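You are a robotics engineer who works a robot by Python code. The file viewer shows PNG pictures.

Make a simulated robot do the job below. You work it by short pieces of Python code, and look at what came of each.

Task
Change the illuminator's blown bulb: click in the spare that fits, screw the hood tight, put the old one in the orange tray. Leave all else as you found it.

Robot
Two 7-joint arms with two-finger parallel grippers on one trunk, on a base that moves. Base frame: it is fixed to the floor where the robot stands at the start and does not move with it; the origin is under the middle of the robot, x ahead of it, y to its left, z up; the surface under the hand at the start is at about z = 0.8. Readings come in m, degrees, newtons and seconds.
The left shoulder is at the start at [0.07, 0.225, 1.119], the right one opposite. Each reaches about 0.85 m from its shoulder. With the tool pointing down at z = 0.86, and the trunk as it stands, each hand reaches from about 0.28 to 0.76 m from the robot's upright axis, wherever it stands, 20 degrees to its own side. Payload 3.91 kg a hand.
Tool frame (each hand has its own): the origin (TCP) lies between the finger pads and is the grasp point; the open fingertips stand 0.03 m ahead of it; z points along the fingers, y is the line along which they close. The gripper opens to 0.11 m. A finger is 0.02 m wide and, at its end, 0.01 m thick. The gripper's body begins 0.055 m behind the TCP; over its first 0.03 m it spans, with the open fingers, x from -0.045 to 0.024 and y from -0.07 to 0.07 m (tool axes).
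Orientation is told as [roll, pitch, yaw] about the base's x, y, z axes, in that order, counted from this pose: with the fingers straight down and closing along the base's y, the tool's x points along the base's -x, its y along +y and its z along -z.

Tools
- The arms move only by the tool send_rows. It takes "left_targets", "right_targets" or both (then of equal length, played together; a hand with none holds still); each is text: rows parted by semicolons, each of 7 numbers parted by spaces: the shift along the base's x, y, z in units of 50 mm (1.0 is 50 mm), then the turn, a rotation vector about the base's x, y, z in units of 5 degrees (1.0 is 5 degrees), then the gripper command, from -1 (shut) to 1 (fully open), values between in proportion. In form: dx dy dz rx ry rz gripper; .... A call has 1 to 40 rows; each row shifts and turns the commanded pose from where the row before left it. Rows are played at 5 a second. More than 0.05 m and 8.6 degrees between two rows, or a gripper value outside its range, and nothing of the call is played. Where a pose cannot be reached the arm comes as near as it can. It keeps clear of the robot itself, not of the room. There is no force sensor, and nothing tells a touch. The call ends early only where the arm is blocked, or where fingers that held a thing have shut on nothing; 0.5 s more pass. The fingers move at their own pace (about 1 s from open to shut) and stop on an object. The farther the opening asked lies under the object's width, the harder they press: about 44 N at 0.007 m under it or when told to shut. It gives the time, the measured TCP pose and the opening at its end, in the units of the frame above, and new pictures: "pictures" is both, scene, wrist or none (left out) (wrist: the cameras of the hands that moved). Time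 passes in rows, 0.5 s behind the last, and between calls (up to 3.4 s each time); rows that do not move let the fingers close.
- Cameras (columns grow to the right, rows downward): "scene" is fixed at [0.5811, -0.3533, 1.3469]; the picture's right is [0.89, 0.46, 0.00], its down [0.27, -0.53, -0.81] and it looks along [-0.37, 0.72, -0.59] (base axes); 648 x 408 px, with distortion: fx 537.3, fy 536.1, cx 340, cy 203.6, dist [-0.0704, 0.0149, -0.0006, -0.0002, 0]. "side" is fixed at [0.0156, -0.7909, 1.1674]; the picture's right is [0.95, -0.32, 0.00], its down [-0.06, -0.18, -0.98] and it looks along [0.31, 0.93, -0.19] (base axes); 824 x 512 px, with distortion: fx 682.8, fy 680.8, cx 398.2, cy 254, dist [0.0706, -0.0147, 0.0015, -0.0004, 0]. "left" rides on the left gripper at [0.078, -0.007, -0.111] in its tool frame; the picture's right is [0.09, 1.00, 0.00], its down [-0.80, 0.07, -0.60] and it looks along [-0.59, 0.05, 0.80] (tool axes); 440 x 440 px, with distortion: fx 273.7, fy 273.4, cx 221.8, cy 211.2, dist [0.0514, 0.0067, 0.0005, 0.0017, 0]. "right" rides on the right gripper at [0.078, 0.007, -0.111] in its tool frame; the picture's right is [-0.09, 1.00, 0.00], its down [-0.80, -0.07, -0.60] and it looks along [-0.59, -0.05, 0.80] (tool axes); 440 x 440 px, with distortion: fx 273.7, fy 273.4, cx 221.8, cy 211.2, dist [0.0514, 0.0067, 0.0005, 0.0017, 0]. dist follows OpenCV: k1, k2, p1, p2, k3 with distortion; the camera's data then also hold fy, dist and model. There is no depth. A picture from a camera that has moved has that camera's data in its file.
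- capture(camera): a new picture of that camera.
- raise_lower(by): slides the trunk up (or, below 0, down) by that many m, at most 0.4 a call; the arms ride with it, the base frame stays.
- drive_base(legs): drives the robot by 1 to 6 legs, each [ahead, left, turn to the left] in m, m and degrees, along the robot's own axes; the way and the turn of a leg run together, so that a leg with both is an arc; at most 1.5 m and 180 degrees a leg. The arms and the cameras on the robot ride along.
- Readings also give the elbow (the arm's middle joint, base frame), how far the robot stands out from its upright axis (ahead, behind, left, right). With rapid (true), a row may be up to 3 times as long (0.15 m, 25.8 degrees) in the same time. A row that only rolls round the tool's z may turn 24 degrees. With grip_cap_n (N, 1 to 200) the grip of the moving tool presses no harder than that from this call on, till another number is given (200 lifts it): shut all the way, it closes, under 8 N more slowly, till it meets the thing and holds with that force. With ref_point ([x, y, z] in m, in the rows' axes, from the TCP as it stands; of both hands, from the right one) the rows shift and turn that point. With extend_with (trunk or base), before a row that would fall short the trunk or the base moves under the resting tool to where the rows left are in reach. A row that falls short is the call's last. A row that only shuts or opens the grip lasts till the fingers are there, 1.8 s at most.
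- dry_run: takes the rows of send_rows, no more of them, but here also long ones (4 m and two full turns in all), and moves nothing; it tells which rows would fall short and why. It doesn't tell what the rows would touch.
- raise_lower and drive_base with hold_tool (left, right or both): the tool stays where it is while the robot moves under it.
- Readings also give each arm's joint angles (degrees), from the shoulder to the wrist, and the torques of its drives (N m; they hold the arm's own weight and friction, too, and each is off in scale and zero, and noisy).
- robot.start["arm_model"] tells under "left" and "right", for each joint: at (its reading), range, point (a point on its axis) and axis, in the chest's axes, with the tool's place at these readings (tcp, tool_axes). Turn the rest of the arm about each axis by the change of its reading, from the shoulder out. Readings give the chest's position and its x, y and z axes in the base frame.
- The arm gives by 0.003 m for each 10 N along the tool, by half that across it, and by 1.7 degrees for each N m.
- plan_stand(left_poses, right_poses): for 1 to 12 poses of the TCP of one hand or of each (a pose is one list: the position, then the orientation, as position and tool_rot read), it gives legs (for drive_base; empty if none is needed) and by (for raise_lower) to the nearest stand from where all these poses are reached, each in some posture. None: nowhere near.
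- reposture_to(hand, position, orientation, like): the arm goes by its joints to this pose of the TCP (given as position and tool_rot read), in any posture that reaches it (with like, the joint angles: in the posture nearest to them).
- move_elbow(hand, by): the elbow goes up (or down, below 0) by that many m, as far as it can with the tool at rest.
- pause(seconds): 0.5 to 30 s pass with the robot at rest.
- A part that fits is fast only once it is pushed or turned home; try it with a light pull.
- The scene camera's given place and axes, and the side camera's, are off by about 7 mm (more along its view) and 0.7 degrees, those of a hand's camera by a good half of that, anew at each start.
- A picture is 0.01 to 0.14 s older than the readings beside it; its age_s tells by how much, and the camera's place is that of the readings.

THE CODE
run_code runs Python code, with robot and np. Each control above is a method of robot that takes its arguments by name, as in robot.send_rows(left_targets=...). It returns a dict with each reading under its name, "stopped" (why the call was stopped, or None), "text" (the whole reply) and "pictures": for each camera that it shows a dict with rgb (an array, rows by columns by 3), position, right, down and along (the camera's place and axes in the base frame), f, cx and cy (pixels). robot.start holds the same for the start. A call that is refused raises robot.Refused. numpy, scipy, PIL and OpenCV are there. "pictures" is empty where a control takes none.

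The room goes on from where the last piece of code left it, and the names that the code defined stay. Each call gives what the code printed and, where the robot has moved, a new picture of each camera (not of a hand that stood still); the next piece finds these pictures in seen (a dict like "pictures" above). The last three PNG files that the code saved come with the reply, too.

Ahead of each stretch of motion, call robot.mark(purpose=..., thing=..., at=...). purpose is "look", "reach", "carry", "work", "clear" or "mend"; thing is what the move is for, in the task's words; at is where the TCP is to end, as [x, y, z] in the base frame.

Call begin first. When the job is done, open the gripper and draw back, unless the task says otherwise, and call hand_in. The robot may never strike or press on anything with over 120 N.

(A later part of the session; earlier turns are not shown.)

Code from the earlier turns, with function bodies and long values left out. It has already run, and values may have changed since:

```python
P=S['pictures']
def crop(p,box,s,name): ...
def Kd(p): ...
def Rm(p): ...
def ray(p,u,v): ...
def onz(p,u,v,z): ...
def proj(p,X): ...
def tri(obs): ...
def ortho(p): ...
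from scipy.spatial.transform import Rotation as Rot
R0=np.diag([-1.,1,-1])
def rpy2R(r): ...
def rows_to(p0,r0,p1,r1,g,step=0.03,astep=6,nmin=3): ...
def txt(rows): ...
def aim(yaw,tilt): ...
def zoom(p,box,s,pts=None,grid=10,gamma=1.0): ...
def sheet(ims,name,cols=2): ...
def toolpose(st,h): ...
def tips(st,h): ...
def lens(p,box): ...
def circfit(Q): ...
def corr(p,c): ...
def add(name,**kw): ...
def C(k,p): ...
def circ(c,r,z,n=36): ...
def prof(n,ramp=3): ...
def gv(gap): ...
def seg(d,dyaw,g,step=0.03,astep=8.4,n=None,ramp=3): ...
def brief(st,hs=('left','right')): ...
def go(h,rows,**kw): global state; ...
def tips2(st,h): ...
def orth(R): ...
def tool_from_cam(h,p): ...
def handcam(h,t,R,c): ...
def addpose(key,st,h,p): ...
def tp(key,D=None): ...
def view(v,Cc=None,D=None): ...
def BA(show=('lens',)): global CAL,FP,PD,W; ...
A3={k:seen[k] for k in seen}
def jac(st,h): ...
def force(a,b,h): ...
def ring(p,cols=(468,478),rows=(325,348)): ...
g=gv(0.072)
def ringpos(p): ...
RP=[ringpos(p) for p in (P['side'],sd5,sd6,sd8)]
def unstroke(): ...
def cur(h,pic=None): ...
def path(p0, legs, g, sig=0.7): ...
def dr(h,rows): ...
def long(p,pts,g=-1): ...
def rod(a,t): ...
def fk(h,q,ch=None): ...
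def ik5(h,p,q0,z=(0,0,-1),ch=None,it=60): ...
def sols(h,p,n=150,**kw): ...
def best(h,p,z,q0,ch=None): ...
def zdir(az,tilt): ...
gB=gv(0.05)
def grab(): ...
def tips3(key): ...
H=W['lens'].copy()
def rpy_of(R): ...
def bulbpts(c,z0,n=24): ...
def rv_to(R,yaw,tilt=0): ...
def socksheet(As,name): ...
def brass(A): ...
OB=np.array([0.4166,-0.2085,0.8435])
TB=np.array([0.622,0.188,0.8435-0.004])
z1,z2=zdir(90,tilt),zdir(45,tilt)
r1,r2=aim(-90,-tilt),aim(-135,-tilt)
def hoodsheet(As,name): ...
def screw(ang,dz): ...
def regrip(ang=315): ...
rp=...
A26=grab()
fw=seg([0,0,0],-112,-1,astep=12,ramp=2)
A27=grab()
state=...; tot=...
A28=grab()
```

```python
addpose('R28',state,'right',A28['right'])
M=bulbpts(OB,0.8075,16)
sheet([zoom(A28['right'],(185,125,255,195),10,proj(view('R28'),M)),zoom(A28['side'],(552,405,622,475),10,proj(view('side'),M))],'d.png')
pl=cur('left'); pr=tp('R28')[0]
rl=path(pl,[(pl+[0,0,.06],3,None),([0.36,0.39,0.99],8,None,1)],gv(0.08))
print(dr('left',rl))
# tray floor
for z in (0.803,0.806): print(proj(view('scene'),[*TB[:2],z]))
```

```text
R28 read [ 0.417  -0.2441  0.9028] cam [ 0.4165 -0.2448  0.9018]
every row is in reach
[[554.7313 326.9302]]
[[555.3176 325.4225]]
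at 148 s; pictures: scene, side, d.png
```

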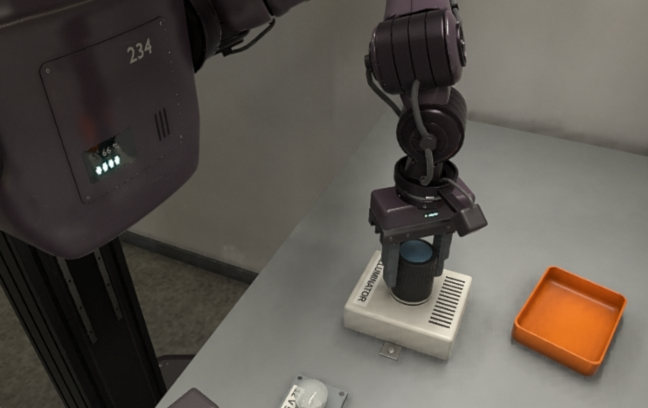

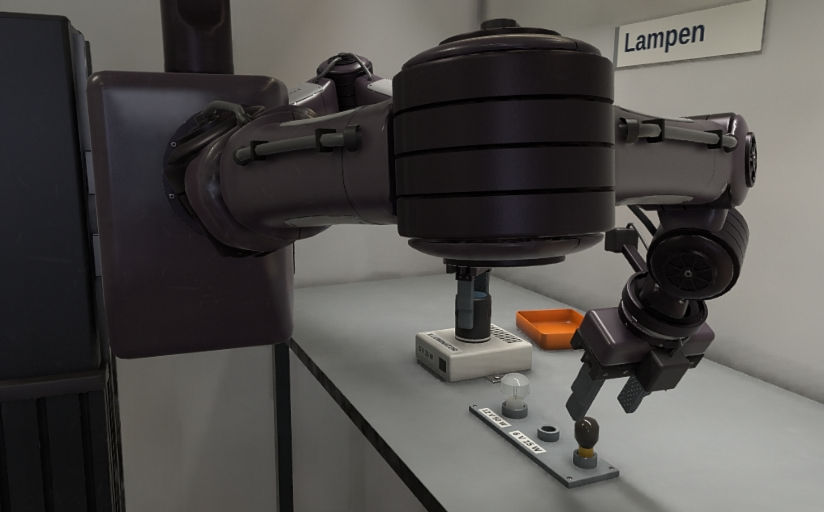

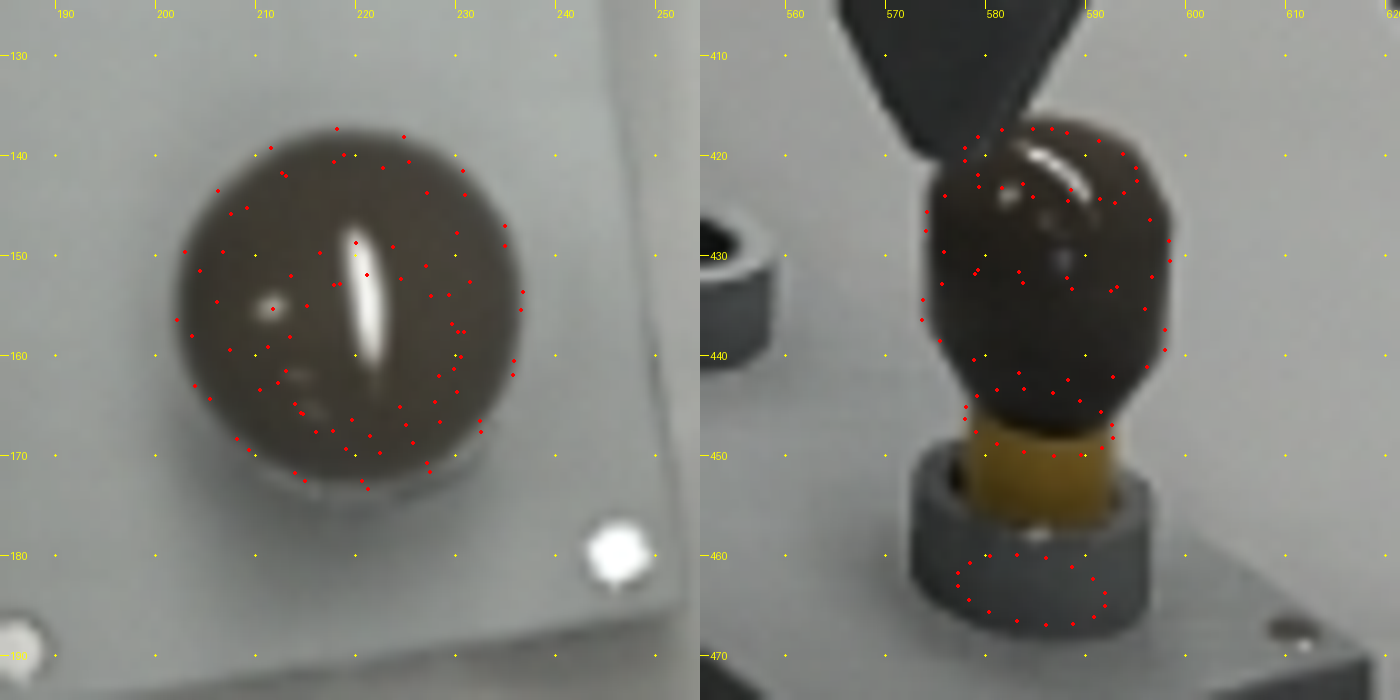

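```python
robot.mark(purpose="clear",thing="the hood",at=[0.36,0.39,0.99])
go('left',[[0]*6+[gv(0.08)]]+rl)
g1=OB+[0,0,.001]-0.014*z1
robot.mark(purpose="reach",thing="the old bulb",at=[float(v) for v in g1])
pr=cur('right'); print(pr)
S29=go('right',path(pr,[(g1,4,None)],gv(0.044))+[[0]*6+[-1]],grip_cap_n=18)
A29=grab(); addpose('R29',S29,'right',A29['right']); print(ringpos(A29['side']))
sheet([zoom(A29['right'],(175,150,265,240),8),zoom(A29['side'],(552,405,622,475),10,proj(view('side'),M))],'a.png')
```

```text
t 151.6 stopped None
left [0.3582 0.3869 0.9901] [0.1, -0.1, 134.2] gap 0.1099
  q [5.0, 131.0, -1.7, 122.8, -68.4, 35.6, -98.6] 
  tau [6.05, 9.14, 8.28, -6.59, -0.01, -0.29, -0.04] elbow [0.0728, 0.4533, 1.3173]
left joints allow a turn about the tool's z of: [80.0, -270.0]
chest position: [0.0033, 0.0001, 1.118]
[ 0.4171 -0.244   0.9026]
t 154.7 stopped None
right [ 0.4162 -0.2149  0.8549] [0.1, 31.9, -89.6] gap 0.0237
  q [112.0, 72.7, -121.8, 116.7, -54.7, 23.9, -133.0] 
  tau [10.26, -3.36, 6.94, -0.5, 0.64, 0.27, 0.01] elbow [0.1715, -0.5097, 1.1475]
right joints allow a turn about the tool's z of: [300.0, -40.0]
chest position: [0.0032, 0.0003, 1.118]
R29 read [ 0.4162 -0.2149  0.8549] cam [ 0.4174 -0.2158  0.8548]
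339.8778996865204
at 155 s; pictures: scene, right, left, side, a.png
```

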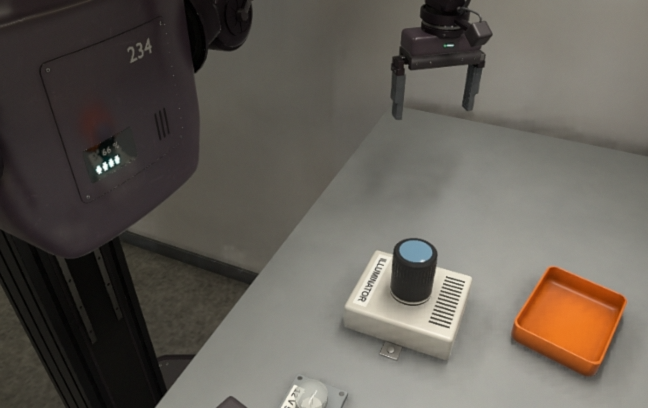

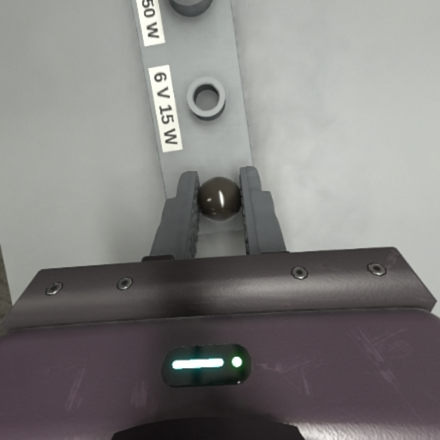

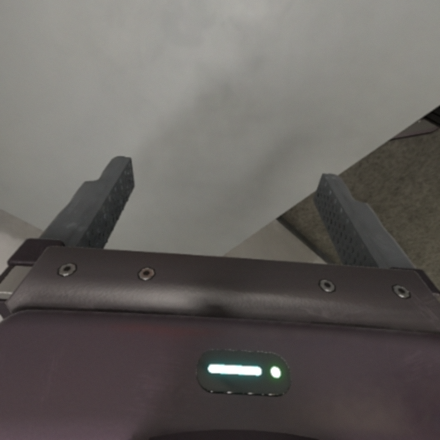

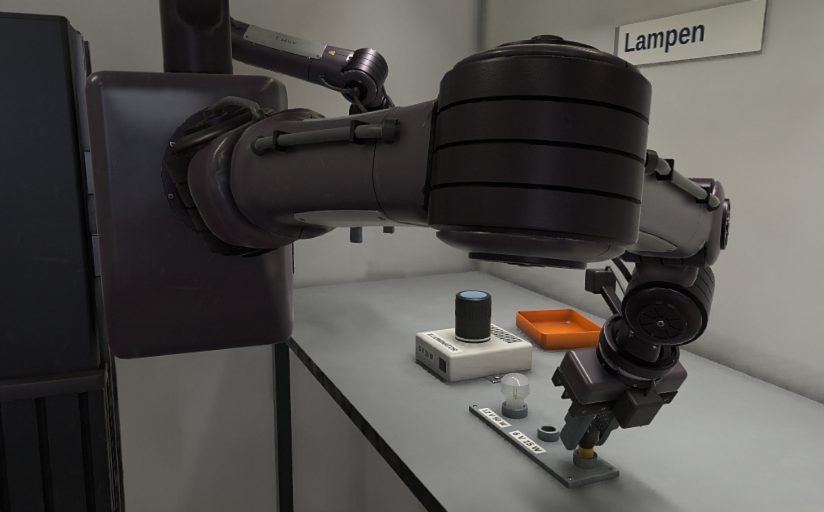

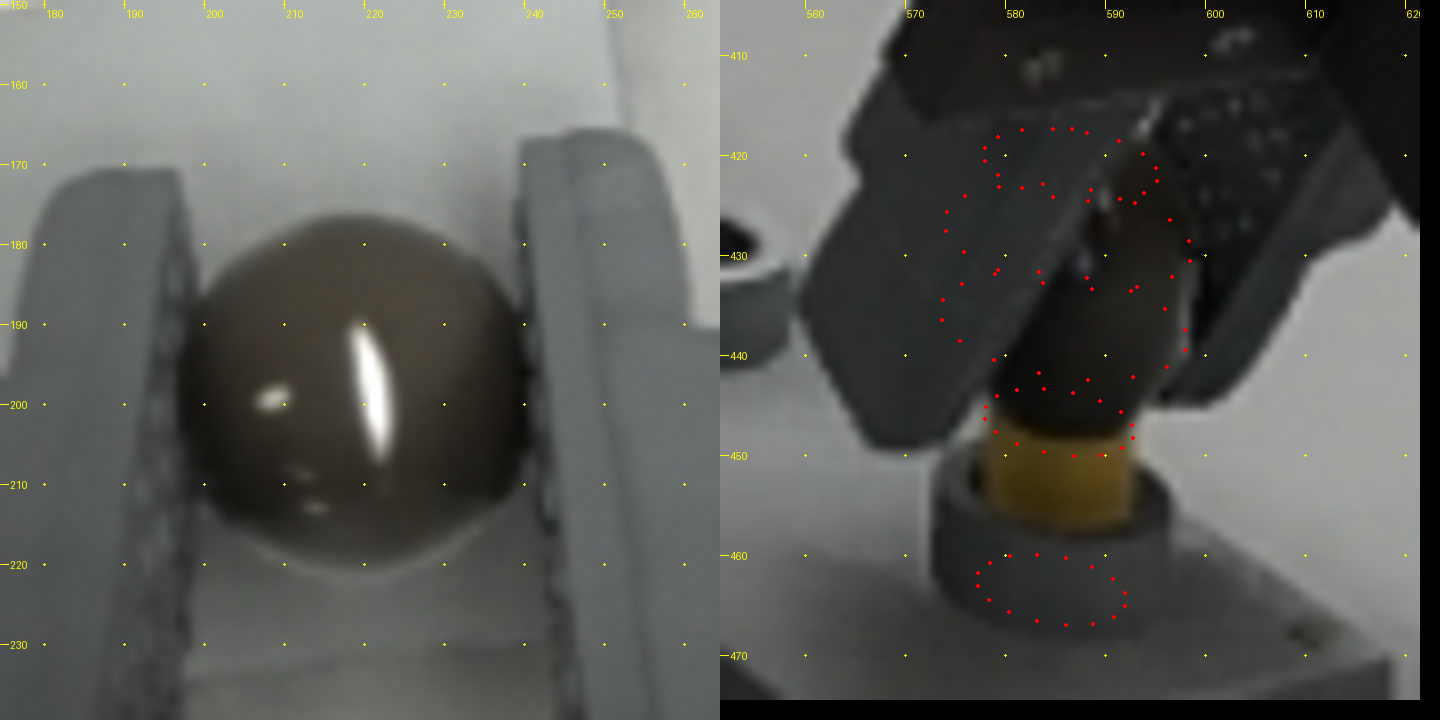

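```python
t,R=tp('R29'); g2=np.array([0.621,0.187,0.8505])
v2=(r2*Rot.from_matrix(R@R0).inv()).as_rotvec(degrees=True)
rows=path(t,[(t+[0,0,.035],3,None),([0.48,-0.14,0.92],4,v2*.3),([g2[0],g2[1]-.01,0.92],10,v2*.7),(g2+[0,0,.014],3,None),(g2,4,None)],-1)
r=dr('right',rows); print(r)
if r.startswith('every'):
    robot.mark(purpose="carry",thing="the old bulb",at=[float(v) for v in g2])
    S30=go('right',rows); A30=grab(); addpose('R30',S30,'right',A30['right'])
    t2,R2=tp('R30'); bb=t2+R2@R.T@(np.array([OB[0],OB[1],0.8088])-t); print(bb)
    sheet([zoom(A30['scene'],(505,260,635,380),7,proj(view('scene'),circ(bb,.0075,bb[2]))),zoom(A30['right'],(140,110,300,260),5)],'b.png')
```

```text
every row is in reach
t 160.0 stopped None
right [0.6205 0.1885 0.8522] [-0.1, 32.0, -135.2] gap 0.0237
  q [94.9, -11.9, -110.1, 51.6, -45.9, 4.1, -64.5] 
  tau [17.54, 1.18, 5.39, -2.68, 0.76, -0.19, 0.06] elbow [0.3587, -0.1448, 1.1368]
right joints allow a turn about the tool's z of: [260.0, -90.0]
chest position: [0.0045, 0.0017, 1.118]
R30 read [0.6205 0.1885 0.8522] cam [0.6212 0.1878 0.8502]
[0.6255 0.1933 0.8052]
at 160 s; pictures: scene, right, side, b.png
```

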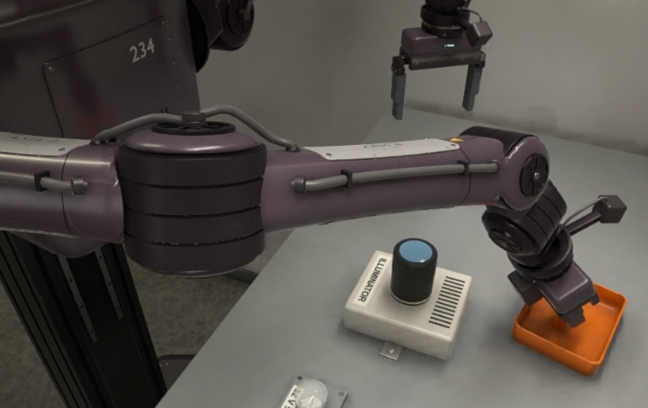

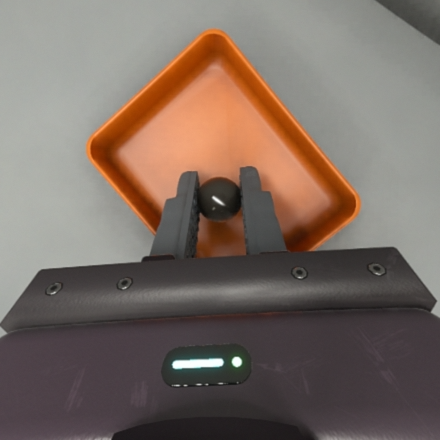

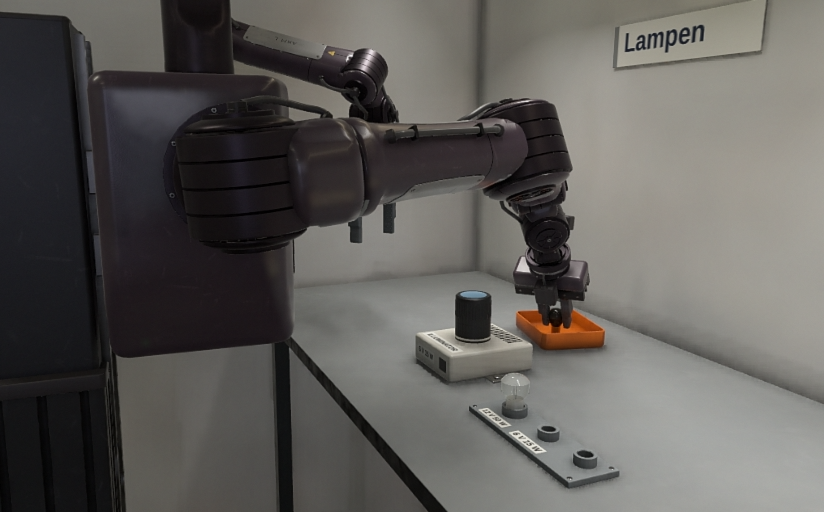

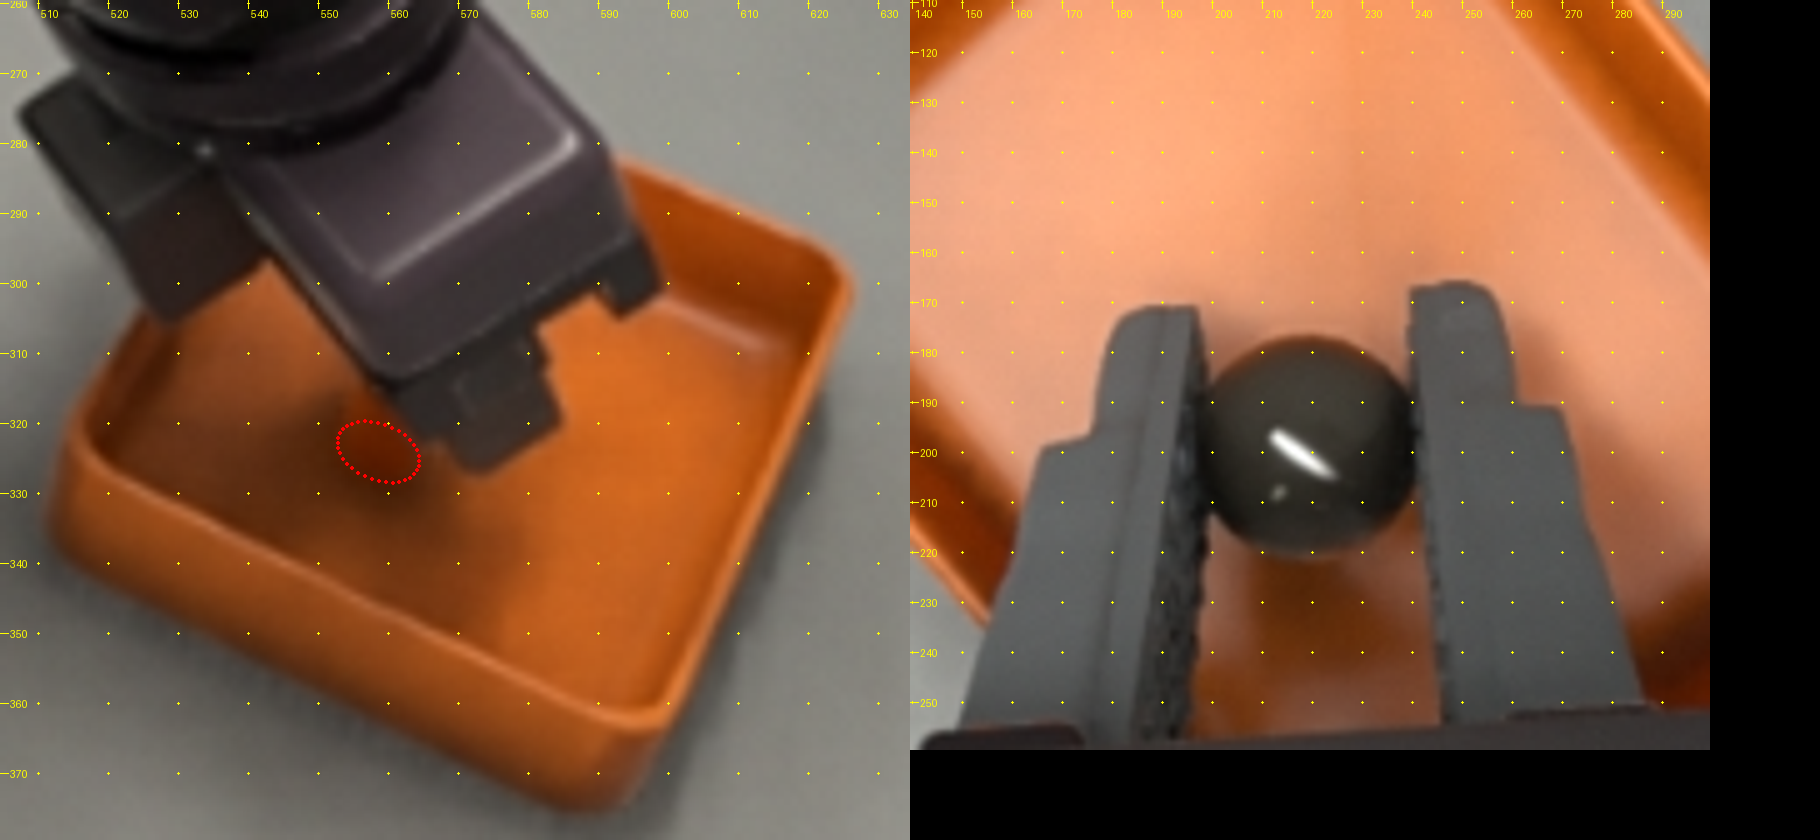

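```python
S31=go('right',[[0,0,-.001/.05,0,0,0,-1]]*2); F=force(S30,S31,'right'); print(cur('right'))
```

```text
t 160.6 stopped None
right [0.6205 0.1886 0.8521] [0.0, 32.1, -135.2] gap 0.0237
  q [94.8, -12.0, -110.2, 51.4, -45.9, 4.0, -64.5] 
  tau [15.17, 0.51, 4.57, -1.84, 0.29, 0.14, 0.09] elbow [0.3589, -0.1439, 1.1367]
right joints allow a turn about the tool's z of: [260.0, -90.0]
chest position: [0.0029, 0.0028, 1.1176]
force by arm [-0.8  0.4 -3.8] resid [-0.05 -0.02  0.1  -0.08 -0.01 -0.    0.03]
[0.6202 0.1882 0.8519]
at 161 s; pictures: scene, side
```

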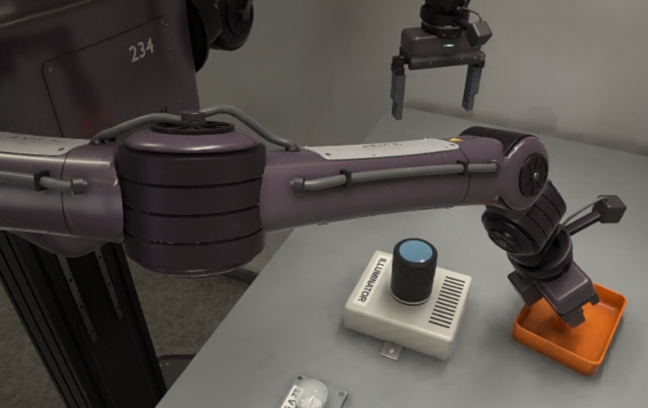

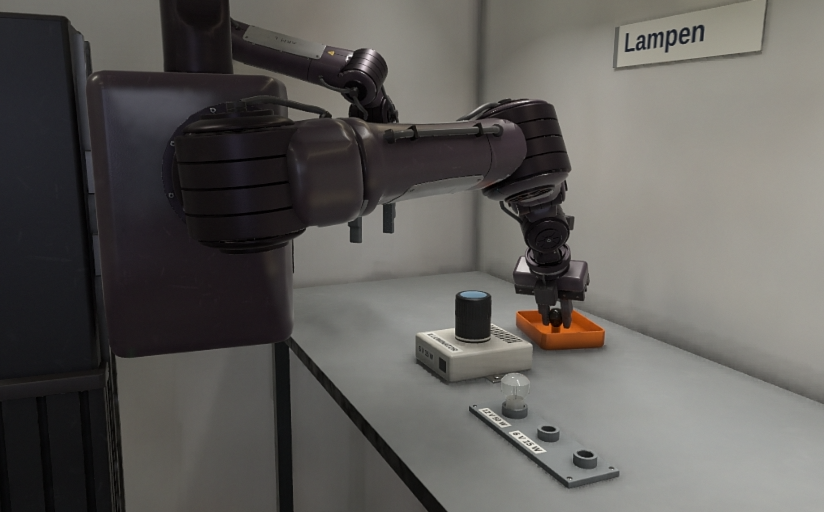

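```python
pr=cur('right'); E=[0.55,0.03,1.0]
rows=[[0,0,.0015/.05,0,0,0,-1],[0]*6+[gB]]+path(pr,[(pr+[-.012,-.012,.06],4,None),(E,6,None,1)],gB)
r=dr('right',rows); print(r)
if r.startswith('every'):
    robot.mark(purpose="clear",thing="the old bulb",at=E)
    S32=go('right',rows); A32=grab(); print(ringpos(A32['side']),RP[0])
    sheet([zoom(A32['scene'],(270,220,648,408),3,grid=0),zoom(P['scene'],(270,220,648,408),3,grid=0),zoom(A32['side'],(390,275,660,500),3,grid=0),zoom(P['side'],(390,275,660,500),3,grid=0)],'c.png')
```

```text
every row is in reach
t 164.7 stopped None
right [0.5492 0.0287 0.9974] [-0.1, 31.8, -135.3] gap 0.11
  q [113.2, 24.8, -99.5, 97.7, -59.5, 4.4, -56.8] 
  tau [16.15, 0.75, 7.97, -3.18, 1.1, -0.3, -0.01] elbow [0.3264, -0.3316, 1.2272]
right joints allow a turn about the tool's z of: [240.0, -140.0]
chest position: [0.0039, 0.001, 1.1179]
339.872156196944 339.88455464308277
at 165 s; pictures: scene, right, side
```

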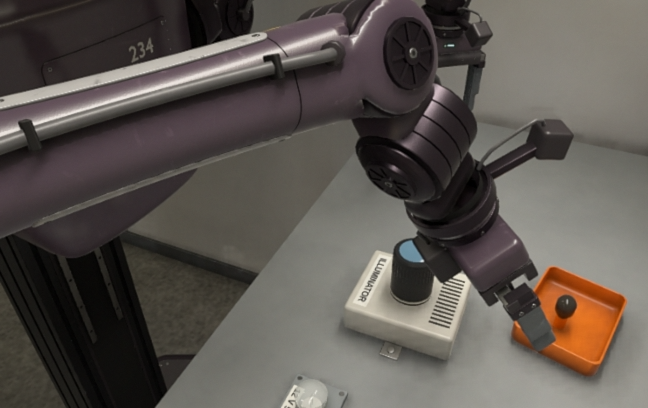

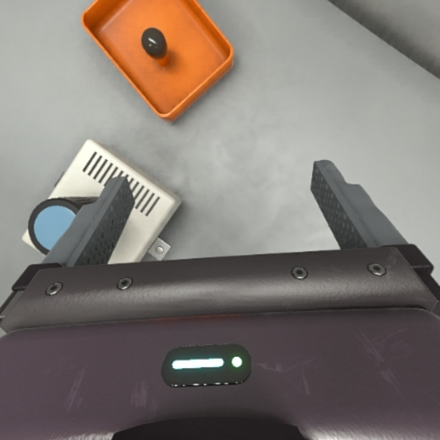

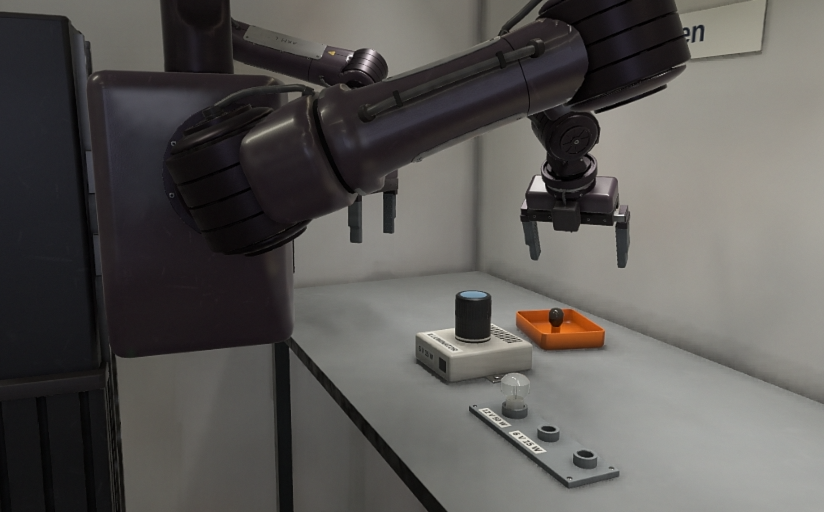

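View /workdir/runs/start0/c.png

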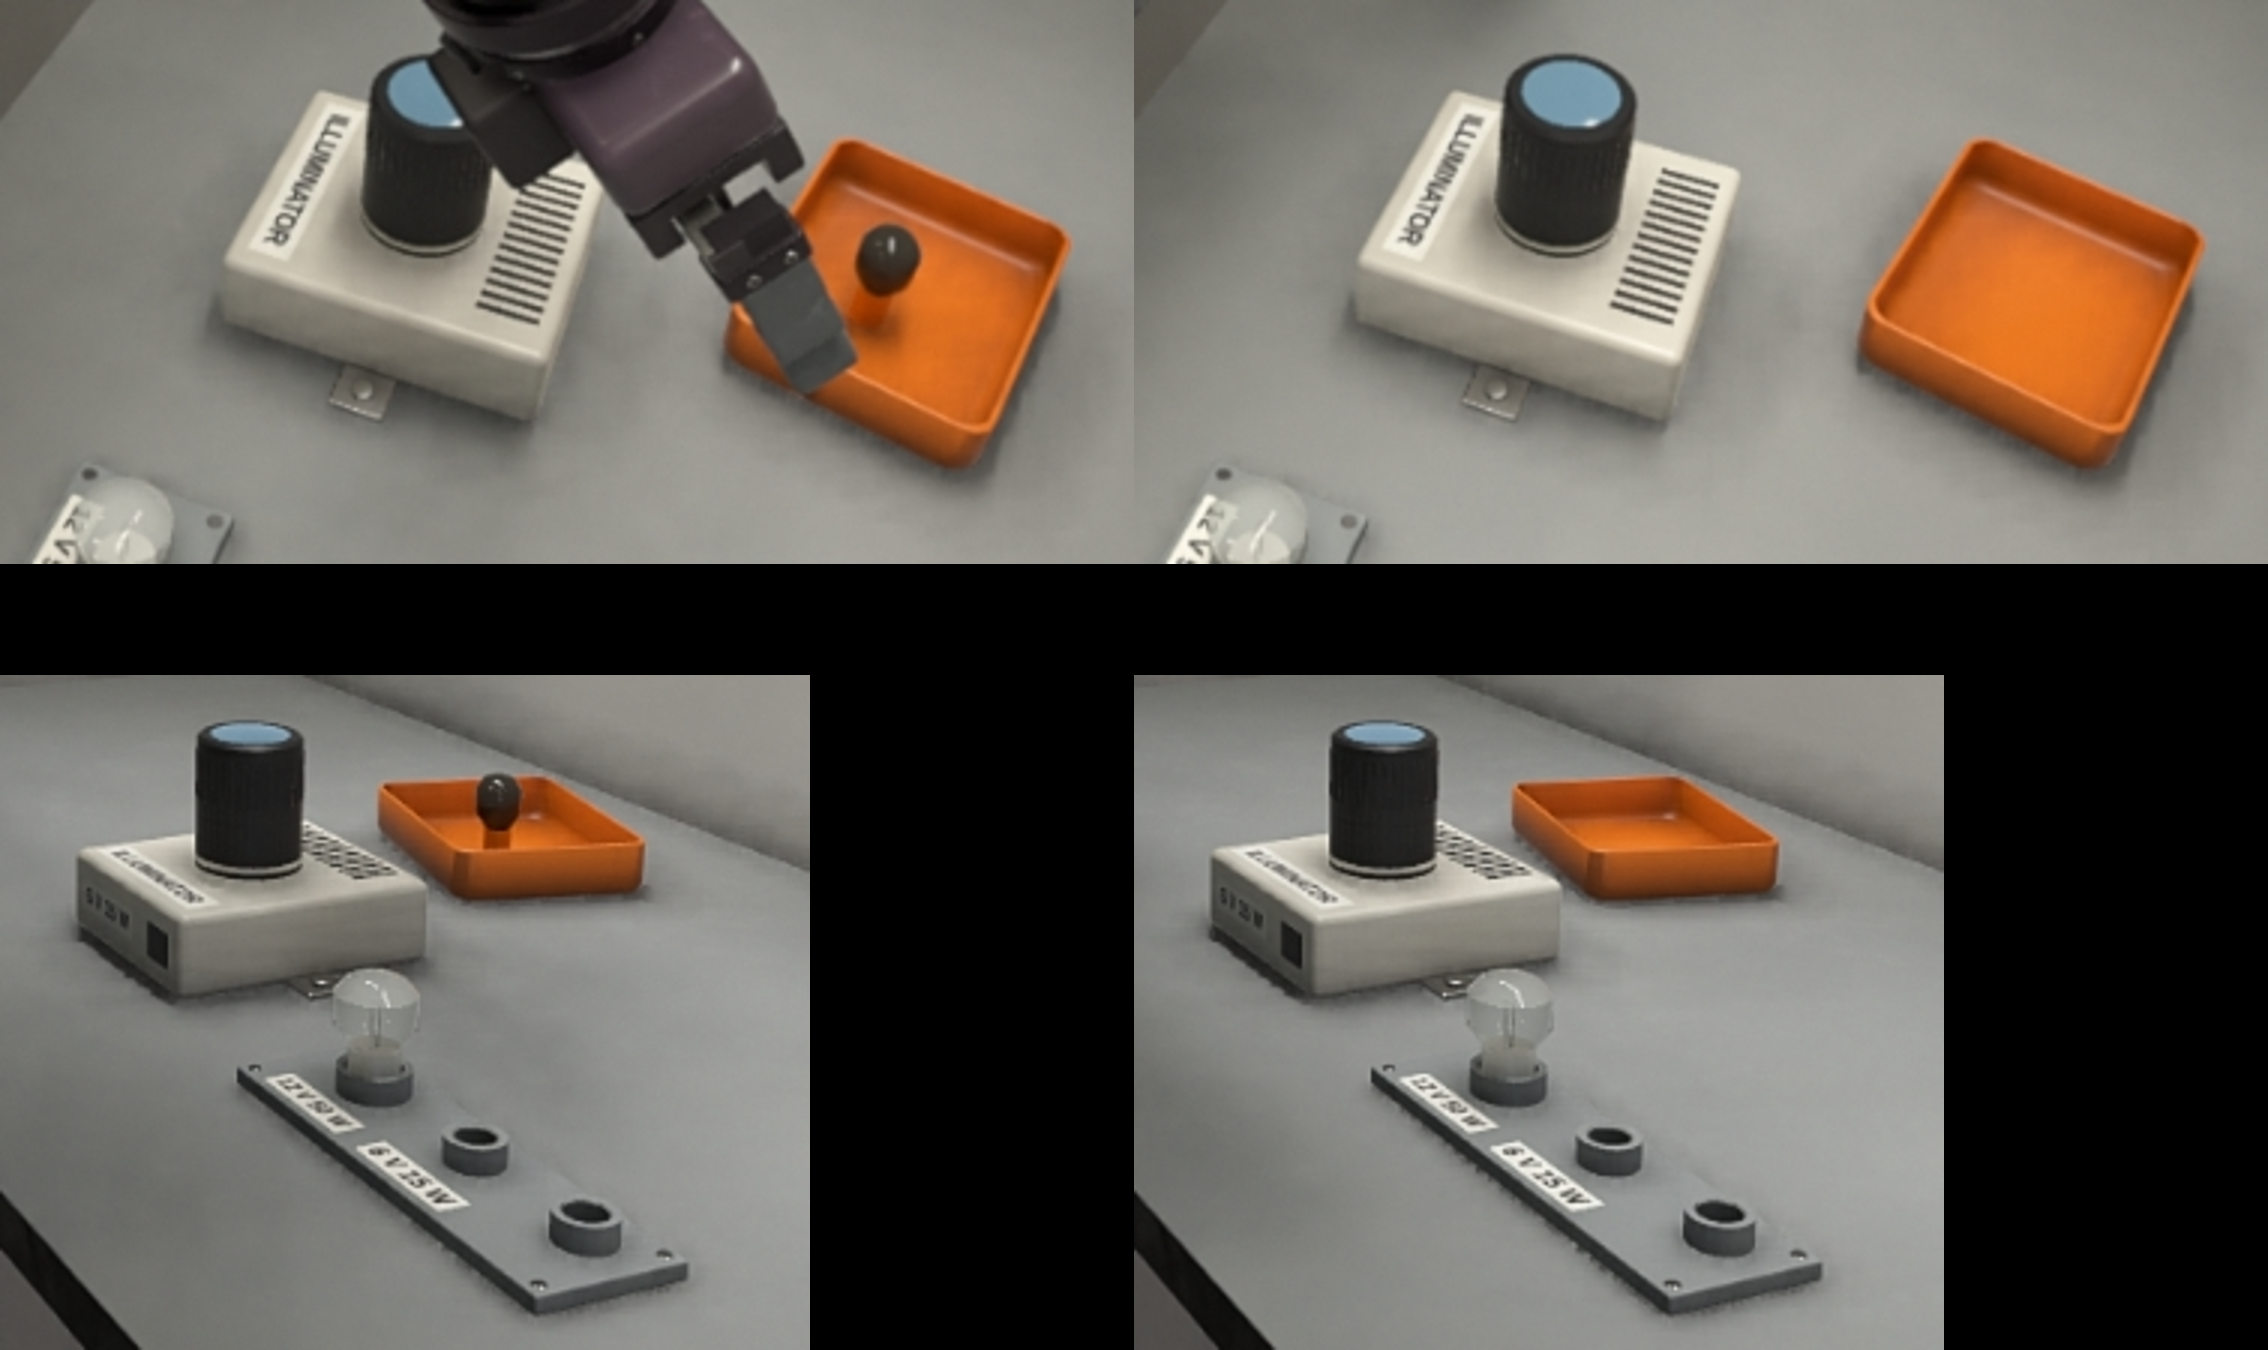

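Request:
hand_in()

```text
Handed in.
```

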